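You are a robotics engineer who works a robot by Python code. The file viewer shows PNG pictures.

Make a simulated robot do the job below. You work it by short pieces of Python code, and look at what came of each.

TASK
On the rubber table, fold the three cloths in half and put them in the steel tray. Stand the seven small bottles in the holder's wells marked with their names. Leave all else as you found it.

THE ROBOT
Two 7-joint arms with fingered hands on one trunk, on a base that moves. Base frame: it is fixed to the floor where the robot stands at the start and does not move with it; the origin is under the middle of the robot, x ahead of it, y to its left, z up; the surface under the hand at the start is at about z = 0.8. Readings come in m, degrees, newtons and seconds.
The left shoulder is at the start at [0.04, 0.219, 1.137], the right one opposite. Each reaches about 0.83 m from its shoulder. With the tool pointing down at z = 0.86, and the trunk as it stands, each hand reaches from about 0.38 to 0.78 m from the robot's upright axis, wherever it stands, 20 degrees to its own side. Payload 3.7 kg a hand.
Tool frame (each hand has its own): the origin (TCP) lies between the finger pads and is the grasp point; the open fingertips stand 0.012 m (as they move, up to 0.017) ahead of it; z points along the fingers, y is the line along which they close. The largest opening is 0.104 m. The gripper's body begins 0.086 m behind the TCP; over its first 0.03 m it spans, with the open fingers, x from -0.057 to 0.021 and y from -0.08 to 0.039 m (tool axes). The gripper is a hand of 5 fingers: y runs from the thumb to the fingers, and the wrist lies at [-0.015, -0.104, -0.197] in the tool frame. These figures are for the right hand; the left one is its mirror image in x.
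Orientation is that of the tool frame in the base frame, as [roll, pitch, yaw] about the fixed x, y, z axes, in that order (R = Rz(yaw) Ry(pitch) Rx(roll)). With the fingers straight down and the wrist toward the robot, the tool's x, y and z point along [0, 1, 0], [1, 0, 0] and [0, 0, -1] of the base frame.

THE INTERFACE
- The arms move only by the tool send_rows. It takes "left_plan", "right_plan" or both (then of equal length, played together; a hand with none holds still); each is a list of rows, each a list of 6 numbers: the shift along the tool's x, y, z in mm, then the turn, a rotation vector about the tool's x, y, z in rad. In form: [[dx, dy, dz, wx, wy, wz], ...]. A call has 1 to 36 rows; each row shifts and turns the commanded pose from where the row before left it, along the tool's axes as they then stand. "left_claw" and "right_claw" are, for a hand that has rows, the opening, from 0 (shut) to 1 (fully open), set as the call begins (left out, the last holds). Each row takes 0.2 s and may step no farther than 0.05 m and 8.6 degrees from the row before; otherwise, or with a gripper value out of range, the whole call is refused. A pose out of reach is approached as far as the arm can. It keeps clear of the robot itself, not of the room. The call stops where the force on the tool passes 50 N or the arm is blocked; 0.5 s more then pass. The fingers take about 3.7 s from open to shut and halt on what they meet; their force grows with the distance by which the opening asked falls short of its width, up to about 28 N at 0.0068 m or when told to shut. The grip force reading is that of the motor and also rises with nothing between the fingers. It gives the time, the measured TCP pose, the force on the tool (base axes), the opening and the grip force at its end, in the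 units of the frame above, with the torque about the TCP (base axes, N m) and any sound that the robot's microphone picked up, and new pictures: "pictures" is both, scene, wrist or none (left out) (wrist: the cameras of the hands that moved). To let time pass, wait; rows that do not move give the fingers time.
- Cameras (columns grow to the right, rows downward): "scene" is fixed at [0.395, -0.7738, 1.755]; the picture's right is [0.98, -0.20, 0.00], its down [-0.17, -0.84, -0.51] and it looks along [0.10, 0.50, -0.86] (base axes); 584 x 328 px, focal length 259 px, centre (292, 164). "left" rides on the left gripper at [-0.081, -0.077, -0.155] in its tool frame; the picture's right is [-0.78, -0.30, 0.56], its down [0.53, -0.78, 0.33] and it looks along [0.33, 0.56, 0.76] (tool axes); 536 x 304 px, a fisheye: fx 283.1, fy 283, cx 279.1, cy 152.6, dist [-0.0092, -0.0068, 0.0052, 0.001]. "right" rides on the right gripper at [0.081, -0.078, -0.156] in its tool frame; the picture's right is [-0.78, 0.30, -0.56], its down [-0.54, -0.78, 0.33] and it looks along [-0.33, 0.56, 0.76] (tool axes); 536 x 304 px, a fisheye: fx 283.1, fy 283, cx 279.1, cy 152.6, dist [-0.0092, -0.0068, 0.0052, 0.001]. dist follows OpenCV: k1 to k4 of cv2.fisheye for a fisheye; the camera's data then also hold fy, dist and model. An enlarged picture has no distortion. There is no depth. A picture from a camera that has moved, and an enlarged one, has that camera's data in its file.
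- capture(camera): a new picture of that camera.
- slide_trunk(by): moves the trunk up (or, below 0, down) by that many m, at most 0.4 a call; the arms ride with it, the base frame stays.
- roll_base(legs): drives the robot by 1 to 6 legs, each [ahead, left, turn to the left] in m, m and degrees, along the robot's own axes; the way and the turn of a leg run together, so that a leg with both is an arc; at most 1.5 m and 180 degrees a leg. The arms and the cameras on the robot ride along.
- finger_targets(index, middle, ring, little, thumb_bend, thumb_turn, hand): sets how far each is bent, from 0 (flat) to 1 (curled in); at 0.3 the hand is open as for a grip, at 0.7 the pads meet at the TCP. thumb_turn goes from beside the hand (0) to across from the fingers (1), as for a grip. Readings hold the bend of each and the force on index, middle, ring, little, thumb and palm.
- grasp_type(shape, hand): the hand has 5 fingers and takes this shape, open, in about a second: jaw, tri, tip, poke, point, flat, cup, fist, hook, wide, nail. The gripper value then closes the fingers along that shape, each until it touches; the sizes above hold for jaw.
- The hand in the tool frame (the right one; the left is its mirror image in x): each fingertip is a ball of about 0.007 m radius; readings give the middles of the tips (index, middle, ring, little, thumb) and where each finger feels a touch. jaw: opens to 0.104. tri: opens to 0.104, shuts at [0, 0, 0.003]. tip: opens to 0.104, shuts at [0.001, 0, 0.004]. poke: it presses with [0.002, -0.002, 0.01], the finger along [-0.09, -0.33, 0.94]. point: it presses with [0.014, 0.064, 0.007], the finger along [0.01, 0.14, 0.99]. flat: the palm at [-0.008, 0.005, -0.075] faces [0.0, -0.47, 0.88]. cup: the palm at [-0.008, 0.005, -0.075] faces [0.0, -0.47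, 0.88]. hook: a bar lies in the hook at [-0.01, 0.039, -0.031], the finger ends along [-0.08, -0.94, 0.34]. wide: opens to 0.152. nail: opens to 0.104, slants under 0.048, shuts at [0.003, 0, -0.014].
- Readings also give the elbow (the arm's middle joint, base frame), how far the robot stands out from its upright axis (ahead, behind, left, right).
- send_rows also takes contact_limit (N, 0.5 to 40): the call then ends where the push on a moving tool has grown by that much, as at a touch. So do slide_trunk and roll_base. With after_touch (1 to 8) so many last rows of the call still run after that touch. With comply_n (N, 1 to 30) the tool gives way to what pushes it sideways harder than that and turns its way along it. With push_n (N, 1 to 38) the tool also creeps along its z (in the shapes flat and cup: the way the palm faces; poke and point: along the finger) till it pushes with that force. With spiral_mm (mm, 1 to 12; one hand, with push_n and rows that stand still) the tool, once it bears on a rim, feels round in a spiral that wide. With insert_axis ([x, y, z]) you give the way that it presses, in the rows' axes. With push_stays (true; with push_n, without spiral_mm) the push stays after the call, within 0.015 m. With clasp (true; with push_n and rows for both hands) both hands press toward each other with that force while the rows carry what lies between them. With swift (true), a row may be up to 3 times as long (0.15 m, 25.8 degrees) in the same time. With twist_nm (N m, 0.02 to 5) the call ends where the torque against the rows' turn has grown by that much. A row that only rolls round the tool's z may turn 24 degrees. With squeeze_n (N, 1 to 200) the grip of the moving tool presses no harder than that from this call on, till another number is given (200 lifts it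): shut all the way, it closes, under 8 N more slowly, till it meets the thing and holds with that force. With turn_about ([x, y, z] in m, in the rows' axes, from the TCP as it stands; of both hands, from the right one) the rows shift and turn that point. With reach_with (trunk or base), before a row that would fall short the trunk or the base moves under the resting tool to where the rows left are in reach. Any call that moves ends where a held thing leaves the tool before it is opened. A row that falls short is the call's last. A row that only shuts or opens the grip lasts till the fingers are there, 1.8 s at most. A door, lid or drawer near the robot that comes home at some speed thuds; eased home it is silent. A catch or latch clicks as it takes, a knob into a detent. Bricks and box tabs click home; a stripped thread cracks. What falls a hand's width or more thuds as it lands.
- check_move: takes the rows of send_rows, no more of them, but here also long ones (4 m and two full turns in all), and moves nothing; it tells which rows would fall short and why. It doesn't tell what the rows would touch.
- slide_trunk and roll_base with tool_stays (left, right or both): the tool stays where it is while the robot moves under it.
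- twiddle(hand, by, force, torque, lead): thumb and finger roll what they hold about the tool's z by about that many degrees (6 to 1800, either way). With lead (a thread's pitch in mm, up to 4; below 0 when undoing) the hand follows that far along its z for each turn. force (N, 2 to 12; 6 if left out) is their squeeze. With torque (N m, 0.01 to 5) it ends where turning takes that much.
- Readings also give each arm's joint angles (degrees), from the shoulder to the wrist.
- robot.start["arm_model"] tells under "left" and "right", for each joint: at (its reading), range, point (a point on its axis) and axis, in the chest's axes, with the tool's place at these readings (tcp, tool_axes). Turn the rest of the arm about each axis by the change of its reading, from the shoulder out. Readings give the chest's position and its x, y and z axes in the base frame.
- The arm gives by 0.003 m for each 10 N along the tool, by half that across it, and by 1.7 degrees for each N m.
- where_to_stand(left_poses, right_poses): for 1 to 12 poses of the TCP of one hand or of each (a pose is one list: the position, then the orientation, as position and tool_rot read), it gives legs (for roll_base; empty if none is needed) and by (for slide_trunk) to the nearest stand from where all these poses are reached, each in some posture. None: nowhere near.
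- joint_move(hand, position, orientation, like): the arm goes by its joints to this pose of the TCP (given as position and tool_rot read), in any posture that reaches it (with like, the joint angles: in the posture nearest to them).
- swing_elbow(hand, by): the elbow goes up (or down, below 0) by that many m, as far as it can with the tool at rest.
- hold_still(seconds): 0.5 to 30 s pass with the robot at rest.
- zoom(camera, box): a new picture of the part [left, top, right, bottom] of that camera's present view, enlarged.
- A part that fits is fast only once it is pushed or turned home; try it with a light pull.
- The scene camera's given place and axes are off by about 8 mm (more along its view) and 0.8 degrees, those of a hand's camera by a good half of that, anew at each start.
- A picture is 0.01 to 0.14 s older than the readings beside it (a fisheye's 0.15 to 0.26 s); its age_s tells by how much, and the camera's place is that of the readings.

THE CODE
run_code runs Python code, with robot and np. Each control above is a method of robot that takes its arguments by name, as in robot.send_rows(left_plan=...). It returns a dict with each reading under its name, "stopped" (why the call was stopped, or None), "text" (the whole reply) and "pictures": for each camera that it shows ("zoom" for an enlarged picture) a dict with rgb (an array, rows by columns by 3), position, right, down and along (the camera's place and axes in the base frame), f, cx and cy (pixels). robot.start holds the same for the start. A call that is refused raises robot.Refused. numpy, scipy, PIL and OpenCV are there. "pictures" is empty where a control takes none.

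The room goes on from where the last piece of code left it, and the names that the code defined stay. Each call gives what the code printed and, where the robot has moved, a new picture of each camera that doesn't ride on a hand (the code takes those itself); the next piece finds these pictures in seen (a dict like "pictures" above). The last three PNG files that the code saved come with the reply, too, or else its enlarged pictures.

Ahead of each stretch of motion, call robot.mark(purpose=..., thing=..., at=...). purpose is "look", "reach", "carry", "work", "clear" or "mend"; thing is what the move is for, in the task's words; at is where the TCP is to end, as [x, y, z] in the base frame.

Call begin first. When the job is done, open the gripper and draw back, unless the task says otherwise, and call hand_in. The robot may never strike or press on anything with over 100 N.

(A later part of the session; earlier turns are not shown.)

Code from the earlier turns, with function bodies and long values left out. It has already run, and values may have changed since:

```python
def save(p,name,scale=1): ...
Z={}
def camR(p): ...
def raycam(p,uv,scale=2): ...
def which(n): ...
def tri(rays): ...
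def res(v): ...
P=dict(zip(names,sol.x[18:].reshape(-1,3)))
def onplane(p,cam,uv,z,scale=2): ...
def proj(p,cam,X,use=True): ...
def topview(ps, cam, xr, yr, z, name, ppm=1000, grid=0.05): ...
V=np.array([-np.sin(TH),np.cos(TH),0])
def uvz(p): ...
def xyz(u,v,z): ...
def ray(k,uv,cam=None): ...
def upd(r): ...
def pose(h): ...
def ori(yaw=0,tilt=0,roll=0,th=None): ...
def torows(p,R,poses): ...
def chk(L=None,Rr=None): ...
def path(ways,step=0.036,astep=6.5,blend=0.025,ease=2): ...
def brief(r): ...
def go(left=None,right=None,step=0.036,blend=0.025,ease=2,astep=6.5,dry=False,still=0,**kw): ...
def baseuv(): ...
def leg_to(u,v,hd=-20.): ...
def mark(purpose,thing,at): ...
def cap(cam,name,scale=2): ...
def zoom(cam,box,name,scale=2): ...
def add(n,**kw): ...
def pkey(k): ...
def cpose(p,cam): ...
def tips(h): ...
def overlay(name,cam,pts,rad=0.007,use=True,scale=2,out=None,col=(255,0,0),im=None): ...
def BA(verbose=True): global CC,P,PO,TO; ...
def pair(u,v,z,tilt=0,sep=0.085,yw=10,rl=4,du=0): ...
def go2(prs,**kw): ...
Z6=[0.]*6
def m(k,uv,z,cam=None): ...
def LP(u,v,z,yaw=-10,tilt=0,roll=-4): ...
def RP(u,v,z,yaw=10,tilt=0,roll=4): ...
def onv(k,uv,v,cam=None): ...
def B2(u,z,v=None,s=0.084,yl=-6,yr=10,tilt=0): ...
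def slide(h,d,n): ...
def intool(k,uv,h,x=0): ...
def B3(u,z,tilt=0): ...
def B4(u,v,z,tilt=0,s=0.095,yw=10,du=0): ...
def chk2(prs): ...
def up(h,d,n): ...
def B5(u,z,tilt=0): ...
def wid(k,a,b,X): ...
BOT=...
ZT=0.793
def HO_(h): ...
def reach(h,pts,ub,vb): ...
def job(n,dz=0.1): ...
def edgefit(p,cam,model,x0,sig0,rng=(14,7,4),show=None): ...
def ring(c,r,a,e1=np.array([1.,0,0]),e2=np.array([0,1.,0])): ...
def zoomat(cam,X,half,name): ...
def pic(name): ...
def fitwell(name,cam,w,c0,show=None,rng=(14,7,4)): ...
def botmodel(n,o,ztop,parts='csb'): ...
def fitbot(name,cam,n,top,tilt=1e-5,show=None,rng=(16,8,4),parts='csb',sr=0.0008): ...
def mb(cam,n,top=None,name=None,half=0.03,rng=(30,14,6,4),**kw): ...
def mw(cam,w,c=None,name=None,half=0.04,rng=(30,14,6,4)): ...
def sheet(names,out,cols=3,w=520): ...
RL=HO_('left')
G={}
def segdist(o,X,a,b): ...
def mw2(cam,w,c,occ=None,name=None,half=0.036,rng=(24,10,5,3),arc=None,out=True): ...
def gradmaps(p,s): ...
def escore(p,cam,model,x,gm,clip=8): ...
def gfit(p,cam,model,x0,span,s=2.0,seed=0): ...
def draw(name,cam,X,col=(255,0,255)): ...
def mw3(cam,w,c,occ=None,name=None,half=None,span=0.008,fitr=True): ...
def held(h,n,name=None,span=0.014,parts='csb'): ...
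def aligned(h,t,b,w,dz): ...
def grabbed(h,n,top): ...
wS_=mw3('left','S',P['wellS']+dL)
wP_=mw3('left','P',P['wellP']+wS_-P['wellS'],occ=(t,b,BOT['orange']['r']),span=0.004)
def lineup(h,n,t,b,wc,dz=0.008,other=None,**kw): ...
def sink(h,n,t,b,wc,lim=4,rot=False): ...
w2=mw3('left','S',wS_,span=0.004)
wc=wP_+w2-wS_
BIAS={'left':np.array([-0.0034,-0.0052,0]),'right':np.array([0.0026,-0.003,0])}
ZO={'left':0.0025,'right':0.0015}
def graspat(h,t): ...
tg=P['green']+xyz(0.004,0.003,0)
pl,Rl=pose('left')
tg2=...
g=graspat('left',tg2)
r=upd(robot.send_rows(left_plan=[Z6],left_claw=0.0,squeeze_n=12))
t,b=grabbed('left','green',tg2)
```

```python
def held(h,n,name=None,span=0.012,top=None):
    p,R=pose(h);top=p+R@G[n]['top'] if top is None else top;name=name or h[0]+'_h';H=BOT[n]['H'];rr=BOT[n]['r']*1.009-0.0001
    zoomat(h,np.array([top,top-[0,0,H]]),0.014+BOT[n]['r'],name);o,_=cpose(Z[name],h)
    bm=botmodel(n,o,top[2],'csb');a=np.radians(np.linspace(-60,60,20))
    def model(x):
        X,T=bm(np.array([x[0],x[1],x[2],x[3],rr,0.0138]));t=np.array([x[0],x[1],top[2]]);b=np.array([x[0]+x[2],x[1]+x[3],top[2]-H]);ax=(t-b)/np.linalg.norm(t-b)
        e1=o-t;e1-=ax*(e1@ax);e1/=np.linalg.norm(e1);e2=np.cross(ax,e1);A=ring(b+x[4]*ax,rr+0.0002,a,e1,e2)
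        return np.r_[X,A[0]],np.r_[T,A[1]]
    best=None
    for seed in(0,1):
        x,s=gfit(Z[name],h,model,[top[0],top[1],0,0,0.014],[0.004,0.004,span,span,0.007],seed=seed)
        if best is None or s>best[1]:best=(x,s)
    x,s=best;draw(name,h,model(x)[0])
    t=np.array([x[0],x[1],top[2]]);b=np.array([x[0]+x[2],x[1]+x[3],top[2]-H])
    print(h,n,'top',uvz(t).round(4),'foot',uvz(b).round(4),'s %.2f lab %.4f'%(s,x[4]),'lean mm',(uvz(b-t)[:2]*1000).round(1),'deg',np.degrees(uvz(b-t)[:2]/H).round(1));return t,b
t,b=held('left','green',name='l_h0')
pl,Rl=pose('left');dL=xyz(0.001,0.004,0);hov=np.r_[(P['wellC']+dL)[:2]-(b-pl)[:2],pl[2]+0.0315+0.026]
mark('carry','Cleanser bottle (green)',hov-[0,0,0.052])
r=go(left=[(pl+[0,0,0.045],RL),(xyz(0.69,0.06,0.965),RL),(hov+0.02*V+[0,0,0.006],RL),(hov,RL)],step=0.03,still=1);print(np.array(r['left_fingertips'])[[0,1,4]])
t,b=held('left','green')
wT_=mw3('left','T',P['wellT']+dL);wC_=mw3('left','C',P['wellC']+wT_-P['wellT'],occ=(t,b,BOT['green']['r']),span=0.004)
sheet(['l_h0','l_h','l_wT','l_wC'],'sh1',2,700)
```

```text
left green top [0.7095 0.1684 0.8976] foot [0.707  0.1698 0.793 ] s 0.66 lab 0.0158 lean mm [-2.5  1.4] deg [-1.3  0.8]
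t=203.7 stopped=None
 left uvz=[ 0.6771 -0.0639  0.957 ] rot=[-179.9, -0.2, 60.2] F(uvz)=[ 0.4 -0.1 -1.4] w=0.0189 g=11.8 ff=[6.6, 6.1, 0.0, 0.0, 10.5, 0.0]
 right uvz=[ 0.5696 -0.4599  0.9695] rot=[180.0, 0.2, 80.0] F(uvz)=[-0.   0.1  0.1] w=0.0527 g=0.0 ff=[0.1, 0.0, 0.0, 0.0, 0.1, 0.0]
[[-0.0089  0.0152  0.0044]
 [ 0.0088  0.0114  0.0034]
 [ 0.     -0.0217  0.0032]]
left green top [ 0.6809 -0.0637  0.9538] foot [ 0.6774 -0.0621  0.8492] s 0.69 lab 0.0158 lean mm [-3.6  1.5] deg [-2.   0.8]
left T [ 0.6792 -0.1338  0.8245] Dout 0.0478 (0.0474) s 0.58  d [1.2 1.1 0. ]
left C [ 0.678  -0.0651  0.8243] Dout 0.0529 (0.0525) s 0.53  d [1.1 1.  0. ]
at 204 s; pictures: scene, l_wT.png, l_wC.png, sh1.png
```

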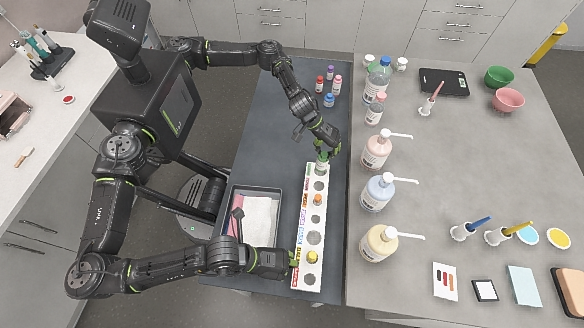

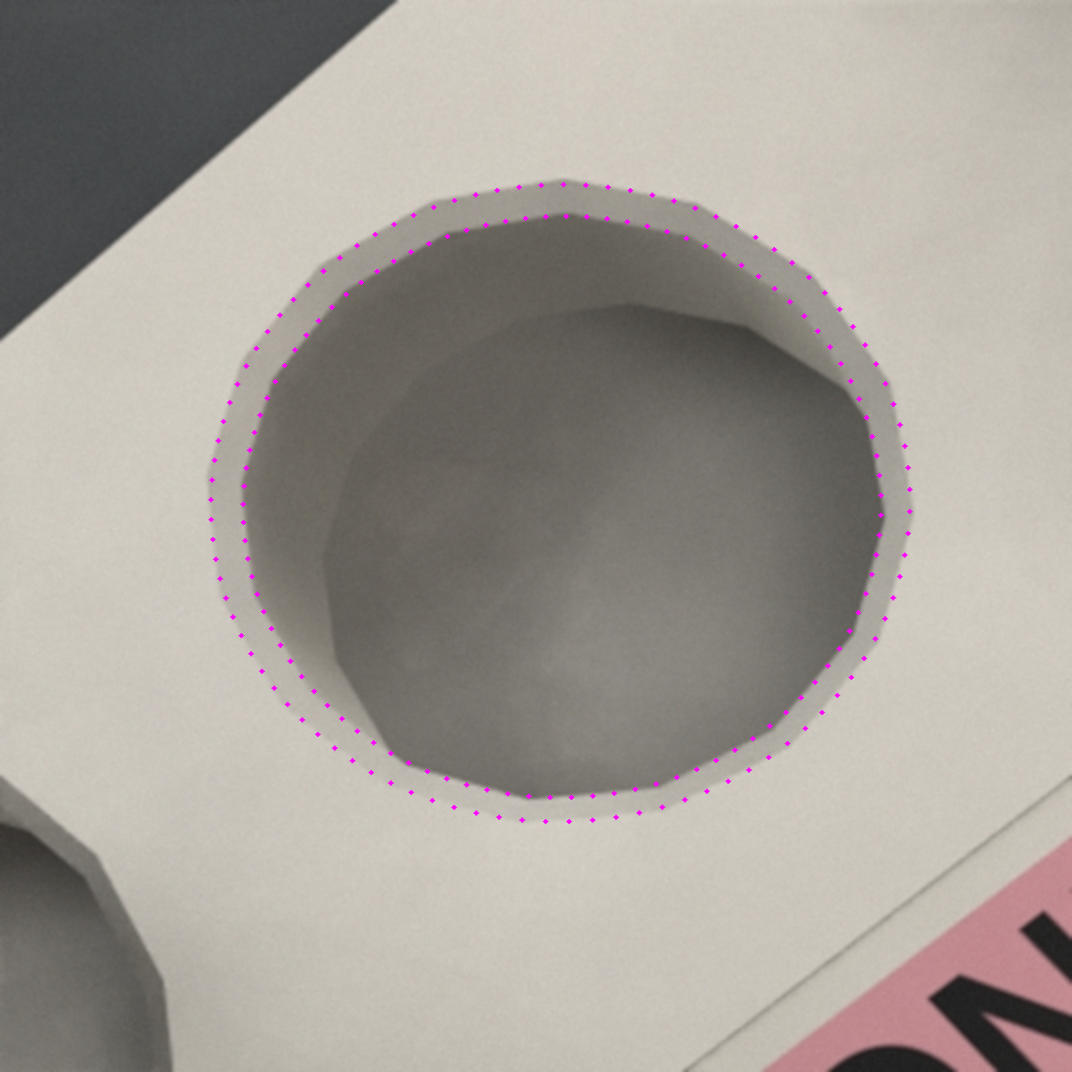

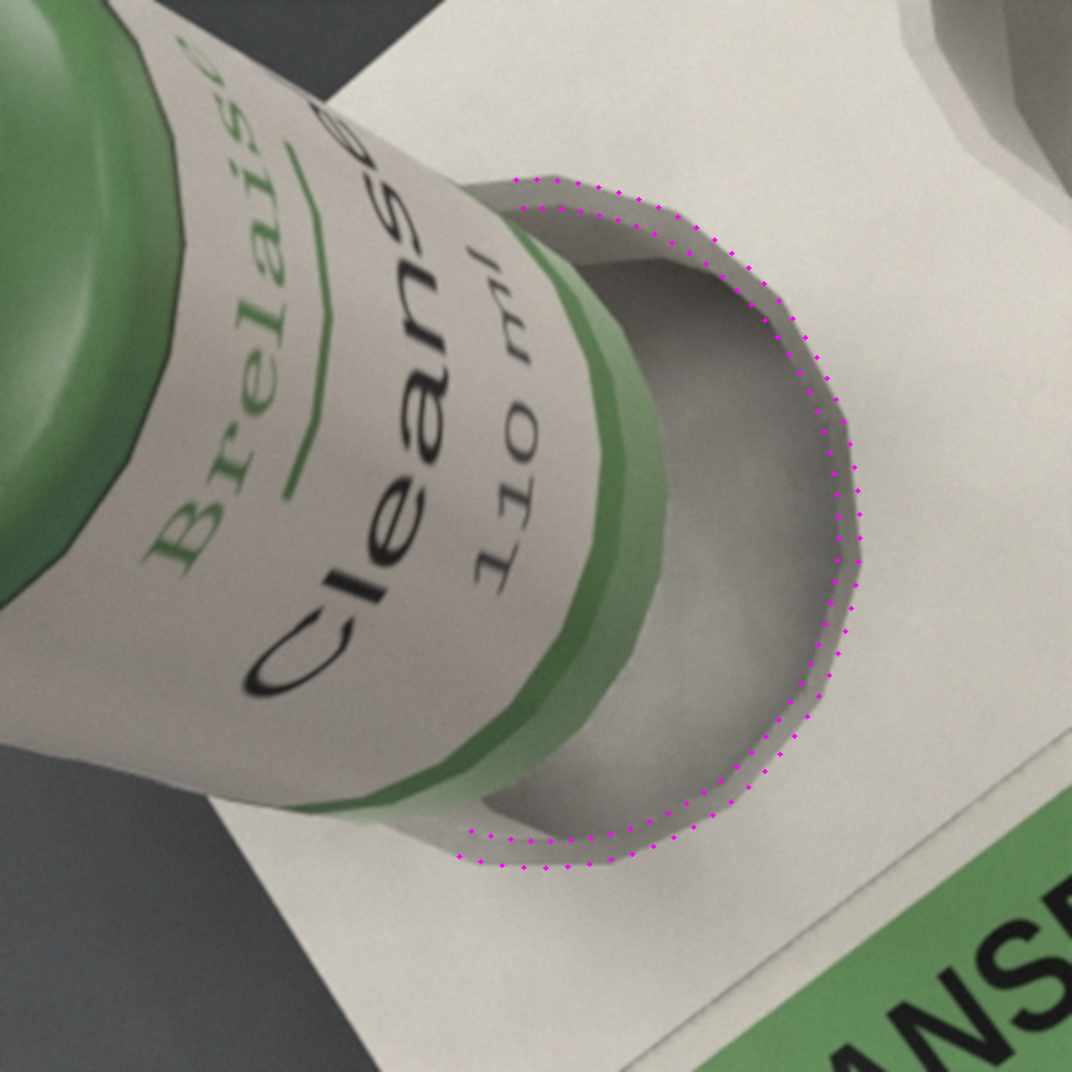

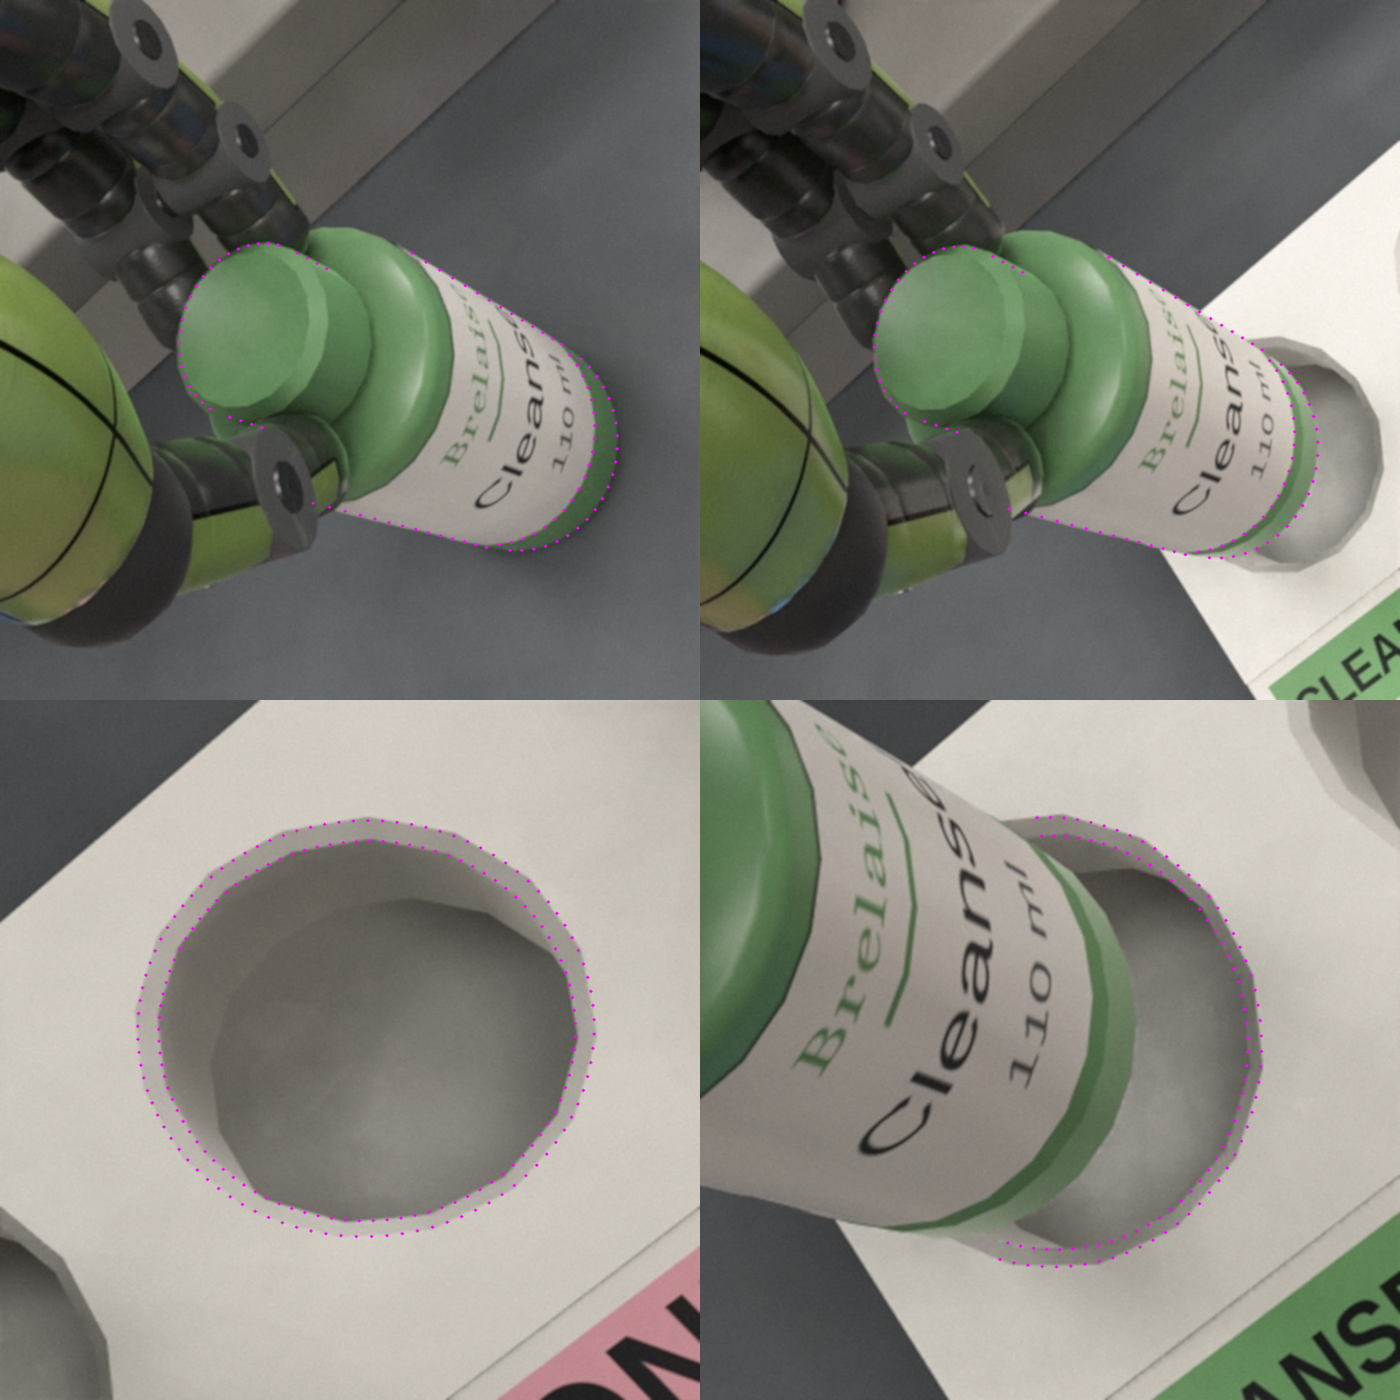

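```python
lineup('left','green',t,b,wC_)
t,b=held('left','green',span=0.005);w2=mw3('left','T',wT_,span=0.004);wc=wC_+w2-wT_;print('well',uvz(wc).round(4))
if np.linalg.norm((wc-b)[:2])<0.004: sink('left','green',t,b,wc)
zoomat('left',wc+[0,0,0.025],0.05,'l_z');sheet(['l_h','l_z'],'sh1',2,700)
```

```text
t=204.5 stopped=None
 left uvz=[ 0.6739 -0.0649  0.9407] rot=[177.9, 0.5, 60.1] F(uvz)=[ 0.2 -0.  -1.4] w=0.0189 g=12.4 ff=[6.5, 5.9, 0.0, 0.0, 10.5, 0.1]
 right uvz=[ 0.5697 -0.46    0.9694] rot=[180.0, 0.2, 80.0] F(uvz)=[0.1 0.  0.4] w=0.0527 g=0.0 ff=[0.0, 0.0, 0.0, 0.0, 0.1, 0.0]
left green top [ 0.6775 -0.0652  0.9376] foot [ 0.6778 -0.0653  0.833 ] s 0.68 lab 0.0159 lean mm [ 0.3 -0.1] deg [ 0.2 -0. ]
left T [ 0.6798 -0.1322  0.8245] Dout 0.0479 (0.0474) s 0.57  d [1.8 2.8 0. ]
well [ 0.6786 -0.0634  0.8243]
shift mm [ 0.8  1.9 -8.7]
t=206.8 stopped=stopped in row 9 (left hand): the force on the tool changed by as much as was asked; the commanded pose now lies on the row's line, as far along as the tool got
 left uvz=[ 0.6752 -0.064   0.9077] rot=[178.0, 0.5, 60.1] F(uvz)=[ 0.3  0.1 -1. ] w=0.0184 g=12.0 ff=[6.6, 5.7, 0.0, 0.0, 10.1, 0.0]
 right uvz=[ 0.57  -0.46   0.969] rot=[180.0, 0.2, 80.0] F(uvz)=[ 0.2  0.1 -0.3] w=0.0527 g=0.1 ff=[0.1, 0.1, 0.0, 0.0, 0.0, 0.0]
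TCP over pick height 0.0069
at 207 s; pictures: scene, l_wT.png, l_z.png, sh1.png
```

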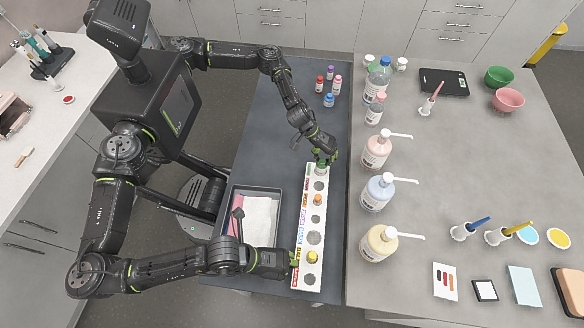

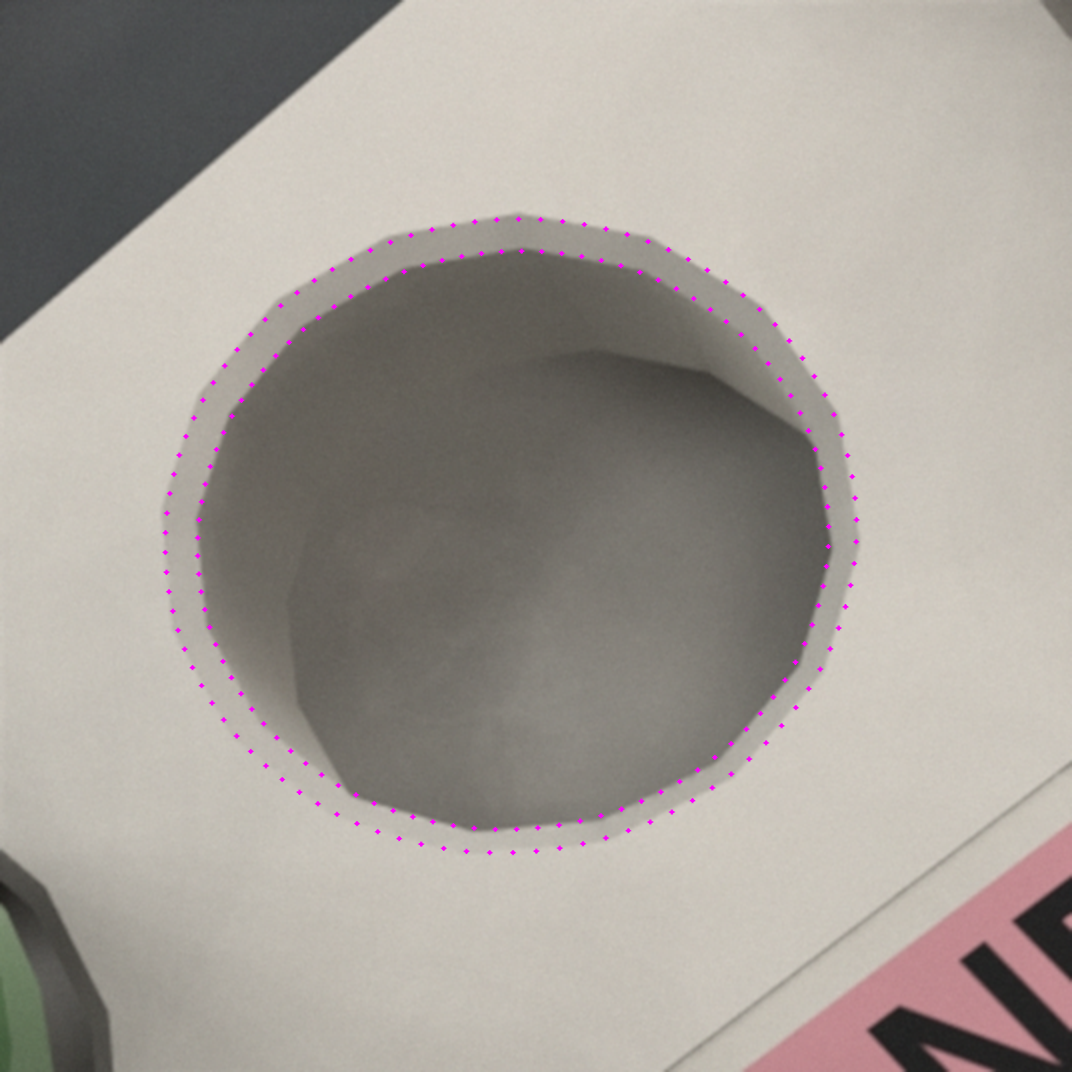

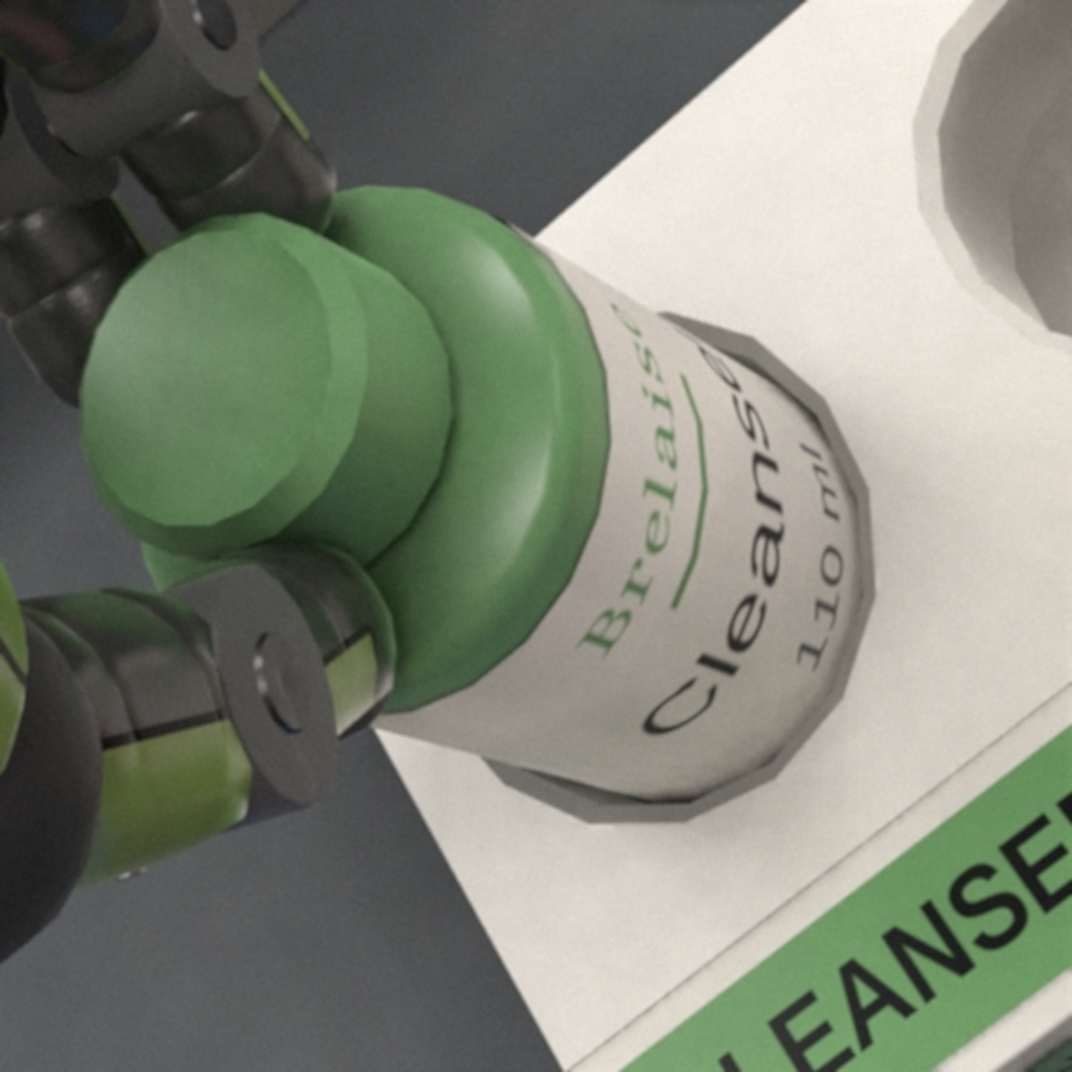

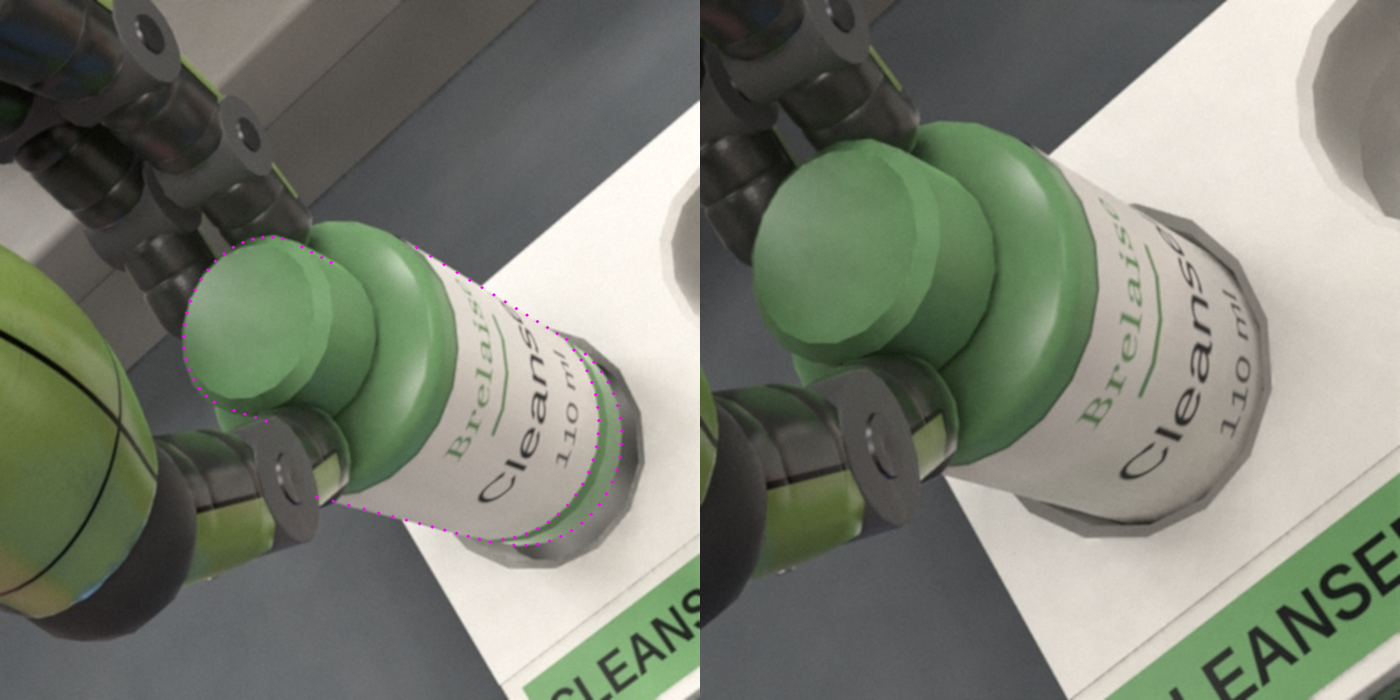

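```python
def release(h,thing,w=0.55):
    mark('clear',thing,pose(h)[0]+[0,0,0.04])
    r=upd(robot.send_rows(**{h+'_plan':[Z6]*3,h+'_claw':w}));print('released',r[h+'_width'],r[h+'_finger forces'],r['stopped']);return r[h+'_width']>0.04
tk=P['pink']+xyz(0.001,0.003,0);g=graspat('left',tk);pl,Rl=pose('left')
W_=[(pl+[0,0,0.05],Rl),(xyz(0.68,0.15,0.97),RL),(g-0.025*V+[0,0,0.045],RL),(g+[0,0,0.032],RL)]
d=go(left=W_,dry=True);print(d[0],d[1][:120])
for n,ub,vb in(('purple',.067,-.05),('blue',.067,-.19),('red',.067,-.19)): print(n,reach('left',[P[n]+[0,0,0.12],P[n]],ub,vb))
for w,z,ub,vb in(('T',.917,.067,-.05),('S',.886,.067,-.19),('M',.872,.067,-.19),('F',.897,.067,-.33)): print(w,reach('left',[np.r_[P['well'+w][:2],z+0.13],np.r_[P['well'+w][:2],z]],ub,vb))
if d[1].startswith('every') and release('left','Cleanser bottle (green)'):
    mark('reach','Toner bottle (pink)',g)
    r=go(left=W_,still=1)
    tk2,_=mb('left','pink',tk,name='l_k2',sr=1e-4,rng=(30,15,6,4));cap('left','l_b8')
```

```text
17 every row is in reach
left fingertips at the last pose, as now bent (base frame): [[0.807, 0.128, 0.939], [0.812, 0.145,
purple every row is in reach
blue every row is in reach
red every row is in reach
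T every row is in reach
S every row is in reach
M every row is in reach
F every row is in reach
released 0.0575 [0.0, 0.0, 0.1, 0.1, 0.0, 0.0] None
t=212.2 stopped=None
 left uvz=[0.7015 0.4087 0.9435] rot=[-179.9, -0.1, 60.2] F(uvz)=[ 0.3 -0.3  0.2] w=0.0578 g=0.1 ff=[0.1, 0.1, 0.1, 0.0, 0.0, 0.0]
 right uvz=[ 0.5695 -0.4593  0.9698] rot=[180.0, 0.2, 80.0] F(uvz)=[ 0.1 -0.3  0. ] w=0.0527 g=0.1 ff=[0.0, 0.0, 0.0, 0.0, 0.0, 0.0]
left pink top [0.707  0.4087 0.9077] bot [0.707  0.4087 0.793 ] r 0.0205 rc 0.0132 65/80  d [0.4 2.  0. ]
at 212 s; pictures: scene, l_k2.png, l_b8.png
```

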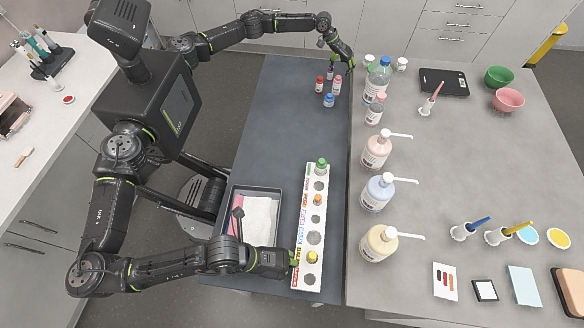

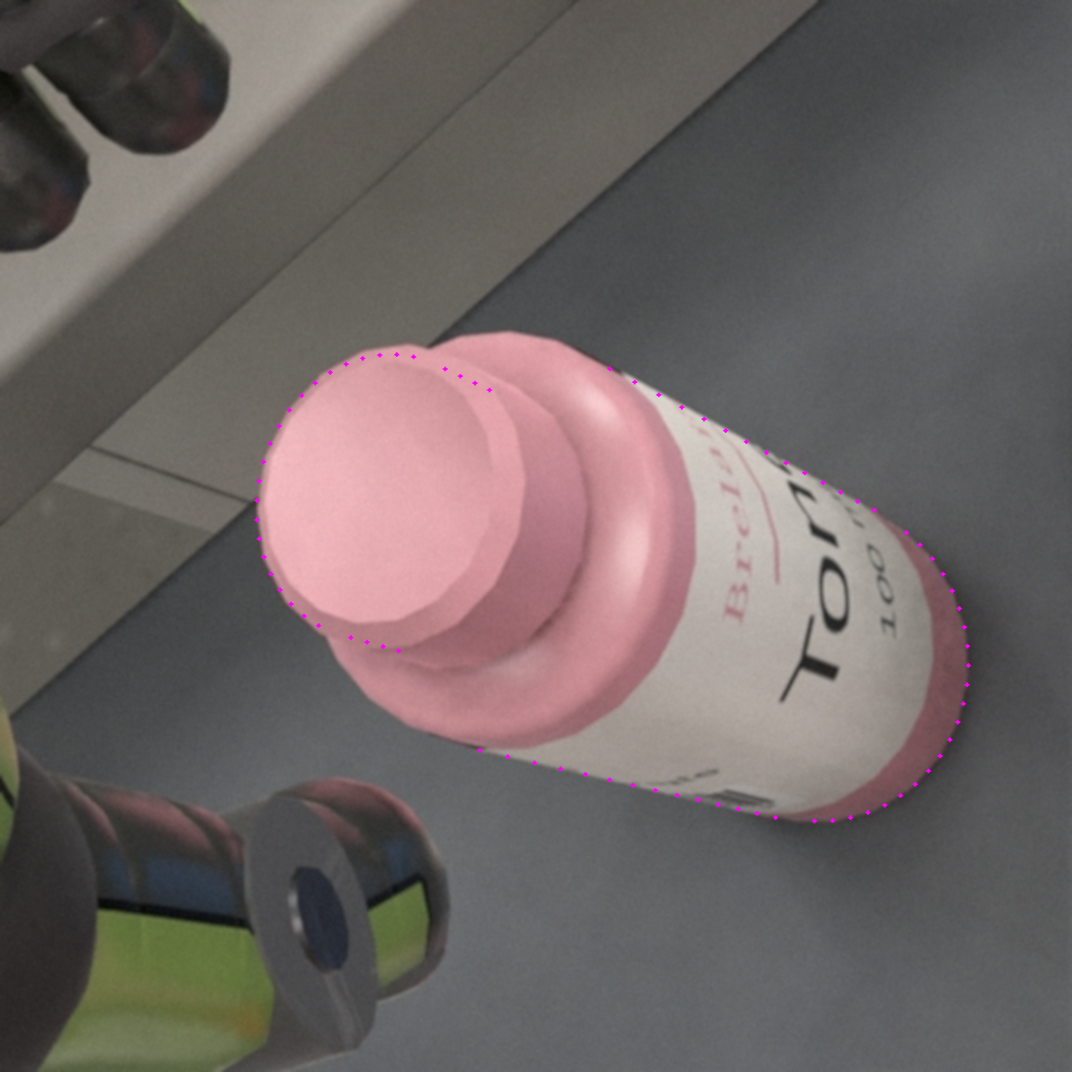

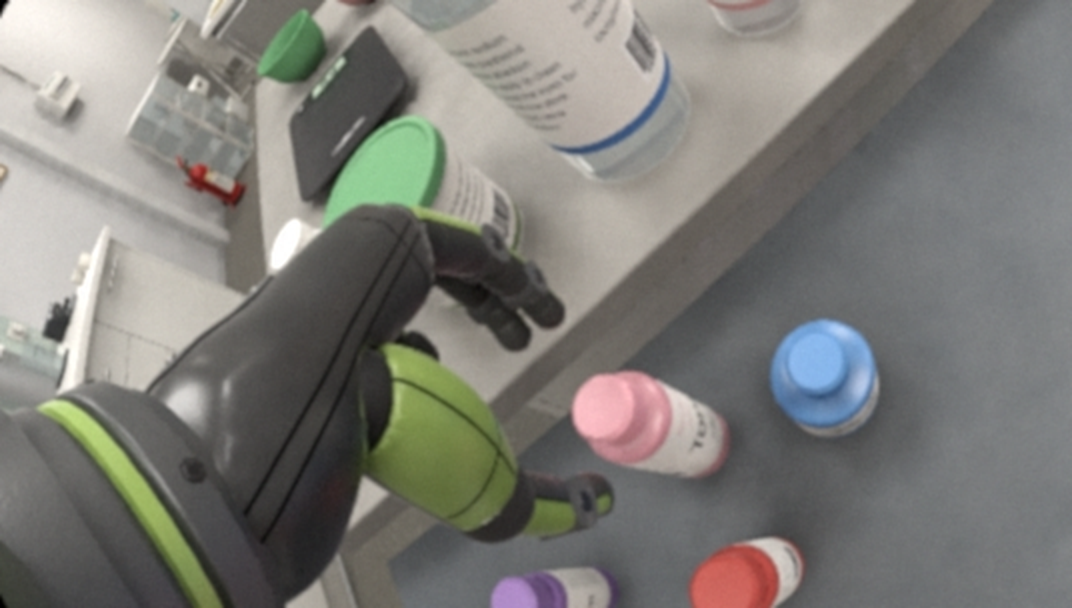

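```python
BIAS['left']=np.array([-0.0038,-0.006,0])
def take(h,n,t):
    g=graspat(h,t);print(uvz(g).round(4))
    r=go(**{h:[(g,HO_(h))]},ease=1.5)
    r=upd(robot.send_rows(**{h+'_plan':[Z6],h+'_claw':0.0},squeeze_n=12));print(brief(r));print(r[h+'_fingertips'],r.get(h+'_touch'))
    return grabbed(h,n,t)
t,b=take('left','pink',tk2)
```

```text
[0.7005 0.406  0.9102]
t=213.8 stopped=None
 left uvz=[0.7003 0.4055 0.9112] rot=[-179.9, -0.2, 59.7] F(uvz)=[ 0.2 -0.5  0.4] w=0.0578 g=0.1 ff=[0.1, 0.1, 0.0, 0.0, 0.0, 0.1]
 right uvz=[ 0.5695 -0.4594  0.9698] rot=[180.0, 0.2, 80.0] F(uvz)=[ 0.1 -0.2 -0.2] w=0.0527 g=0.0 ff=[0.0, 0.0, 0.0, 0.0, 0.1, 0.1]
t=215.9 stopped=None
 left uvz=[0.7004 0.4053 0.911 ] rot=[-179.9, -0.2, 59.7] F(uvz)=[ 0.4 -0.4  0. ] w=0.0170 g=11.6 ff=[6.6, 5.6, 0.1, 0.1, 10.9, 0.0]
 right uvz=[ 0.5695 -0.4592  0.9698] rot=[180.0, 0.2, 80.0] F(uvz)=[ 0.3 -0.2 -0.2] w=0.0527 g=0.0 ff=[0.0, 0.0, 0.0, 0.0, 0.0, 0.0]
[[-0.0097, 0.0159, 0.0053], [0.0096, 0.0124, 0.0041], [0.0253, -0.0068, -0.0598], [0.0355, -0.0073, -0.066], [0.0001, -0.0197, 0.0035]] [[-0.0075, 0.0116, 0.0051], [0.0054, 0.0088, 0.0051], None, None, [-0.0012, -0.0159, 0.003]]
left pink top [0.7043 0.4059 0.9077] foot [0.7055 0.4074 0.793 ] s 0.66 lab 0.0164 lean mm [1.2 1.5] deg [0.6 0.8]
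tip circle [-0.0029 -0.0014] 0.0186 camera top in tool [0.0013 0.0038 0.0033]
at 216 s; pictures: scene, l_h.png
```

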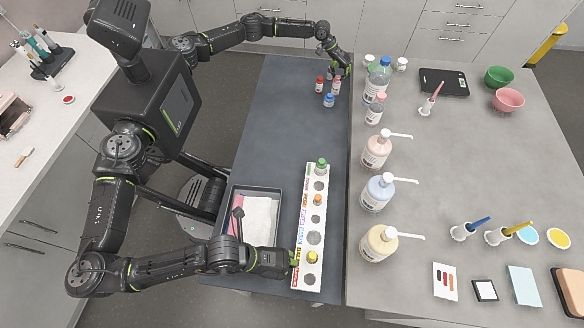

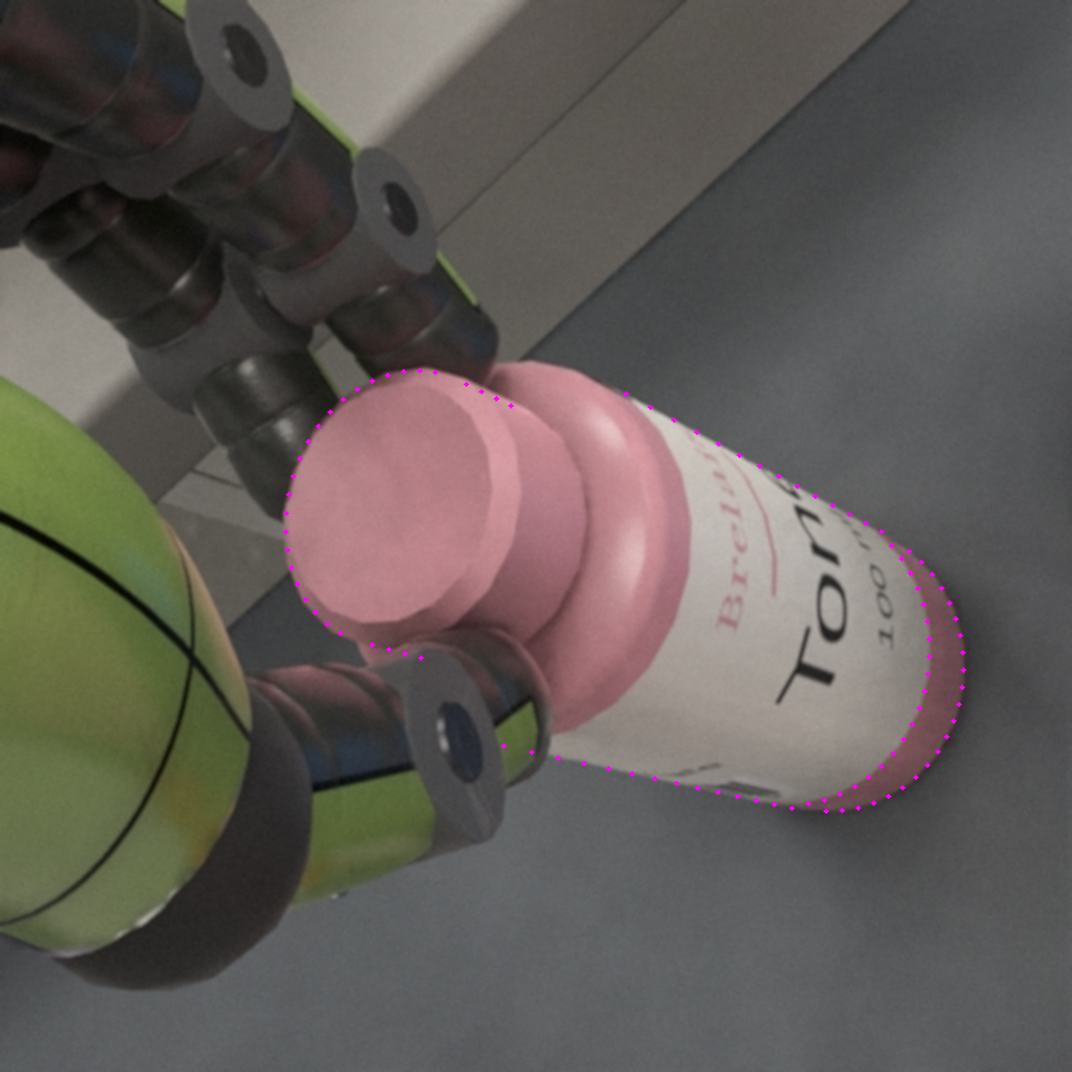

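```python
pl,Rl=pose('left');dL=xyz(0.0012,0.003,0);hov=np.r_[(P['wellT']+dL)[:2]-(b-pl)[:2],pl[2]+0.0315+0.026];up_=pl[2]-ZT
mark('carry','Toner bottle (pink)',hov-[0,0,0.052])
W_=[(pl+[0,0,0.105],RL),(xyz(0.675,0.15,0.93+up_),RL),(np.r_[hov[:2],0.932+up_],RL),(hov,RL)]
d=go(left=W_,dry=True);print(d[0],d[1][:100])
if d[1].startswith('every'):
    r=go(left=W_,still=1);print(np.array(r['left_fingertips'])[[0,1,4]])
    t,b=held('left','pink')
    wS_=mw3('left','S',P['wellS']+dL);wT_=mw3('left','T',P['wellT']+wS_-P['wellS'],occ=(t,b,BOT['pink']['r']),span=0.004)
    sheet(['l_h','l_wT'],'sh1',2,700);cap('left','l_b9')
```

```text
23 every row is in reach
left fingertips at the last pose, as now bent (base frame): [[0.598, -0.373, 0
t=221.5 stopped=None
 left uvz=[ 0.6755 -0.1338  0.9701] rot=[179.7, 0.3, 59.9] F(uvz)=[ 0.   0.2 -1.2] w=0.0165 g=11.6 ff=[7.8, 5.6, 0.1, 0.0, 11.7, 0.0]
 right uvz=[ 0.5695 -0.4604  0.9692] rot=[180.0, 0.2, 80.0] F(uvz)=[ 0.2  0.1 -0.3] w=0.0527 g=0.0 ff=[0.0, 0.0, 0.0, 0.1, 0.1, 0.0]
[[-0.0096  0.0155  0.0038]
 [ 0.0096  0.0124  0.0041]
 [-0.0011 -0.0205  0.0034]]
left pink top [ 0.6796 -0.1335  0.9668] foot [ 0.6802 -0.1363  0.8521] s 0.70 lab 0.0163 lean mm [ 0.6 -2.8] deg [ 0.3 -1.4]
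left S [ 0.683  -0.2674  0.8246] Dout 0.0387 (0.0374) s 0.61  d [2.9 5.3 0. ]
left T [ 0.6806 -0.1295  0.8245] Dout 0.0479 (0.0474) s 0.52  d [2.6 5.4 0. ]
at 222 s; pictures: scene, l_wT.png, sh1.png, l_b9.png
```

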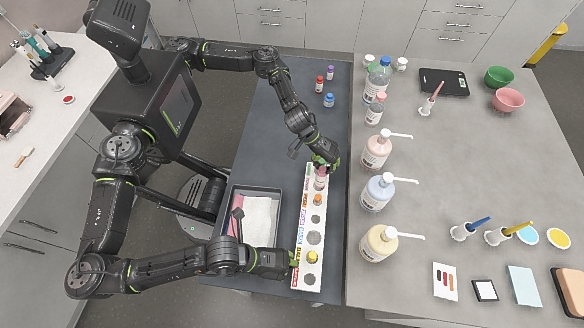

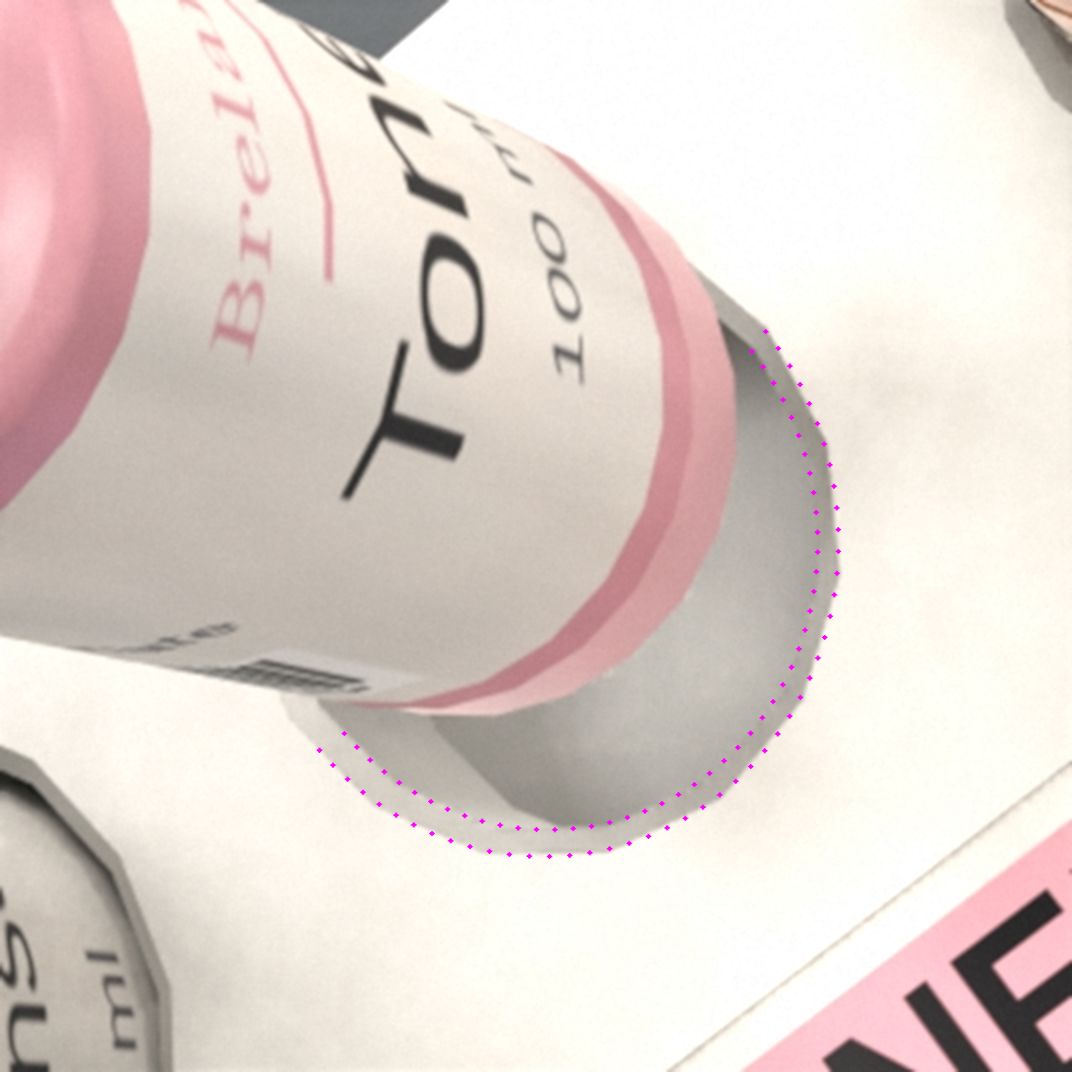

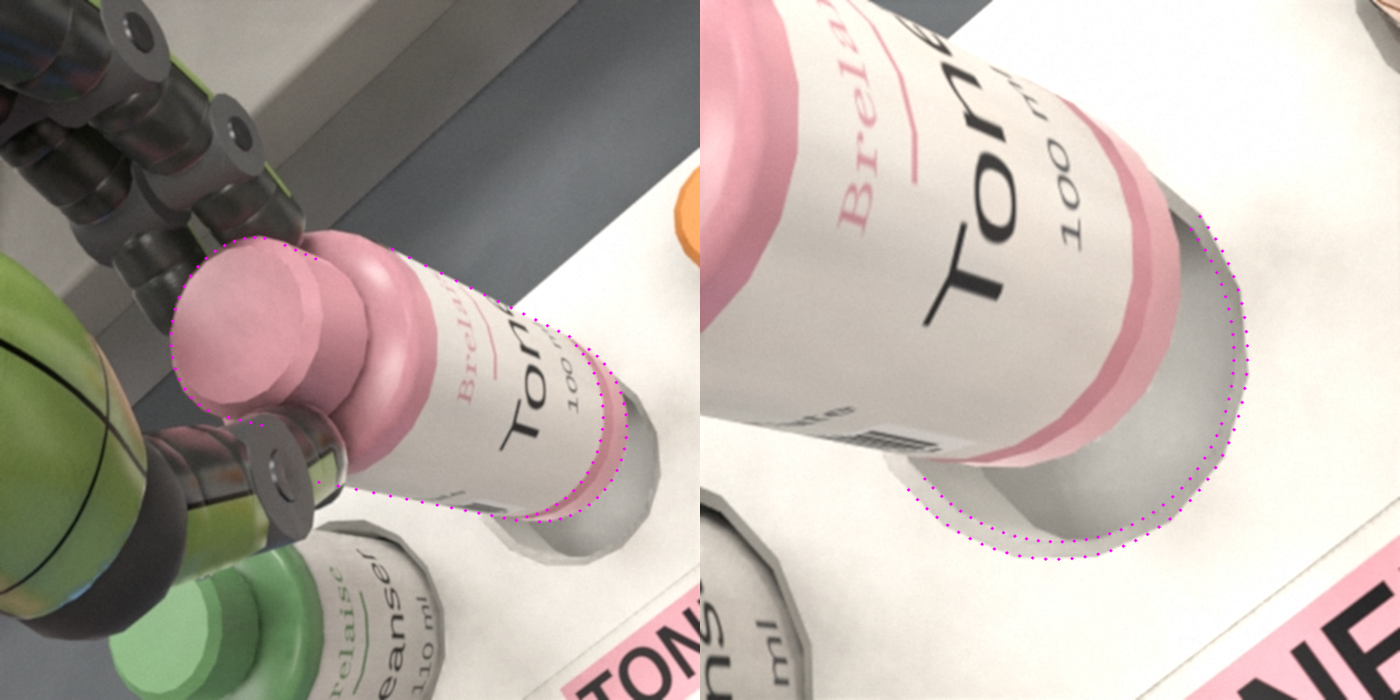

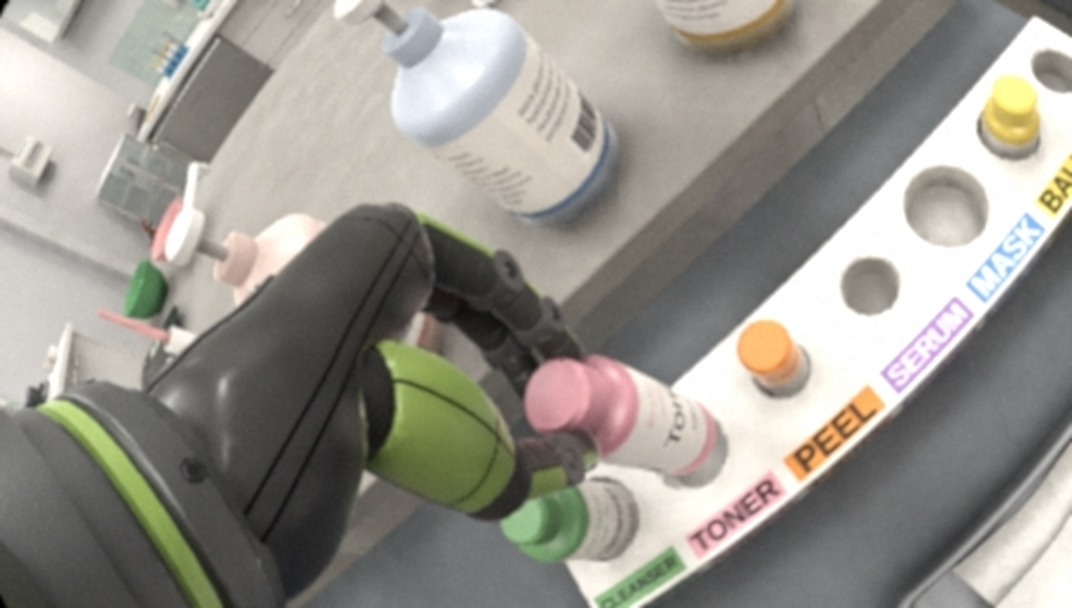

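```python
lineup('left','pink',t,b,wT_)
t,b=held('left','pink',span=0.005);w2=mw3('left','S',wS_,span=0.004);wc=wT_+w2-wS_;print('well',uvz(wc).round(4))
if np.linalg.norm((wc-b)[:2])<0.004: sink('left','pink',t,b,wc)
zoomat('left',wc+[0,0,0.025],0.05,'l_z');sheet(['l_h','l_z'],'sh1',2,700)
```

```text
t=222.3 stopped=None
 left uvz=[ 0.6761 -0.1304  0.95  ] rot=[-179.7, -1.1, 60.0] F(uvz)=[ 0.2 -0.2 -1.3] w=0.0165 g=12.3 ff=[7.8, 5.6, 0.1, 0.0, 11.6, 0.0]
 right uvz=[ 0.5696 -0.4601  0.9692] rot=[180.0, 0.2, 80.0] F(uvz)=[ 0.1 -0.1 -0.3] w=0.0527 g=0.0 ff=[0.0, 0.0, 0.0, 0.0, 0.0, 0.0]
left pink top [ 0.6799 -0.1301  0.9467] foot [ 0.68  -0.13   0.832] s 0.71 lab 0.0163 lean mm [0.1 0.1] deg [0.1 0.1]
left S [ 0.6804 -0.2674  0.8246] Dout 0.0382 (0.0374) s 0.60  d [0.3 5.3 0. ]
well [ 0.6779 -0.1295  0.8245]
shift mm [-2.   0.5 -7.5]
t=224.7 stopped=stopped in row 9 (left hand): the force on the tool changed by as much as was asked; the commanded pose now lies on the row's line, as far along as the tool got
 left uvz=[ 0.6739 -0.13    0.9178] rot=[-179.7, -1.1, 59.9] F(uvz)=[ 0.5 -0.4 -0.3] w=0.0167 g=12.1 ff=[7.9, 4.7, 0.0, 0.0, 11.8, 0.0]
 right uvz=[ 0.5699 -0.4602  0.969 ] rot=[180.0, 0.2, 80.0] F(uvz)=[ 0.5 -0.   0.5] w=0.0527 g=0.0 ff=[0.0, 0.1, 0.0, 0.0, 0.1, 0.1]
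TCP over pick height 0.0068
at 225 s; pictures: scene, l_wS.png, l_z.png, sh1.png
```

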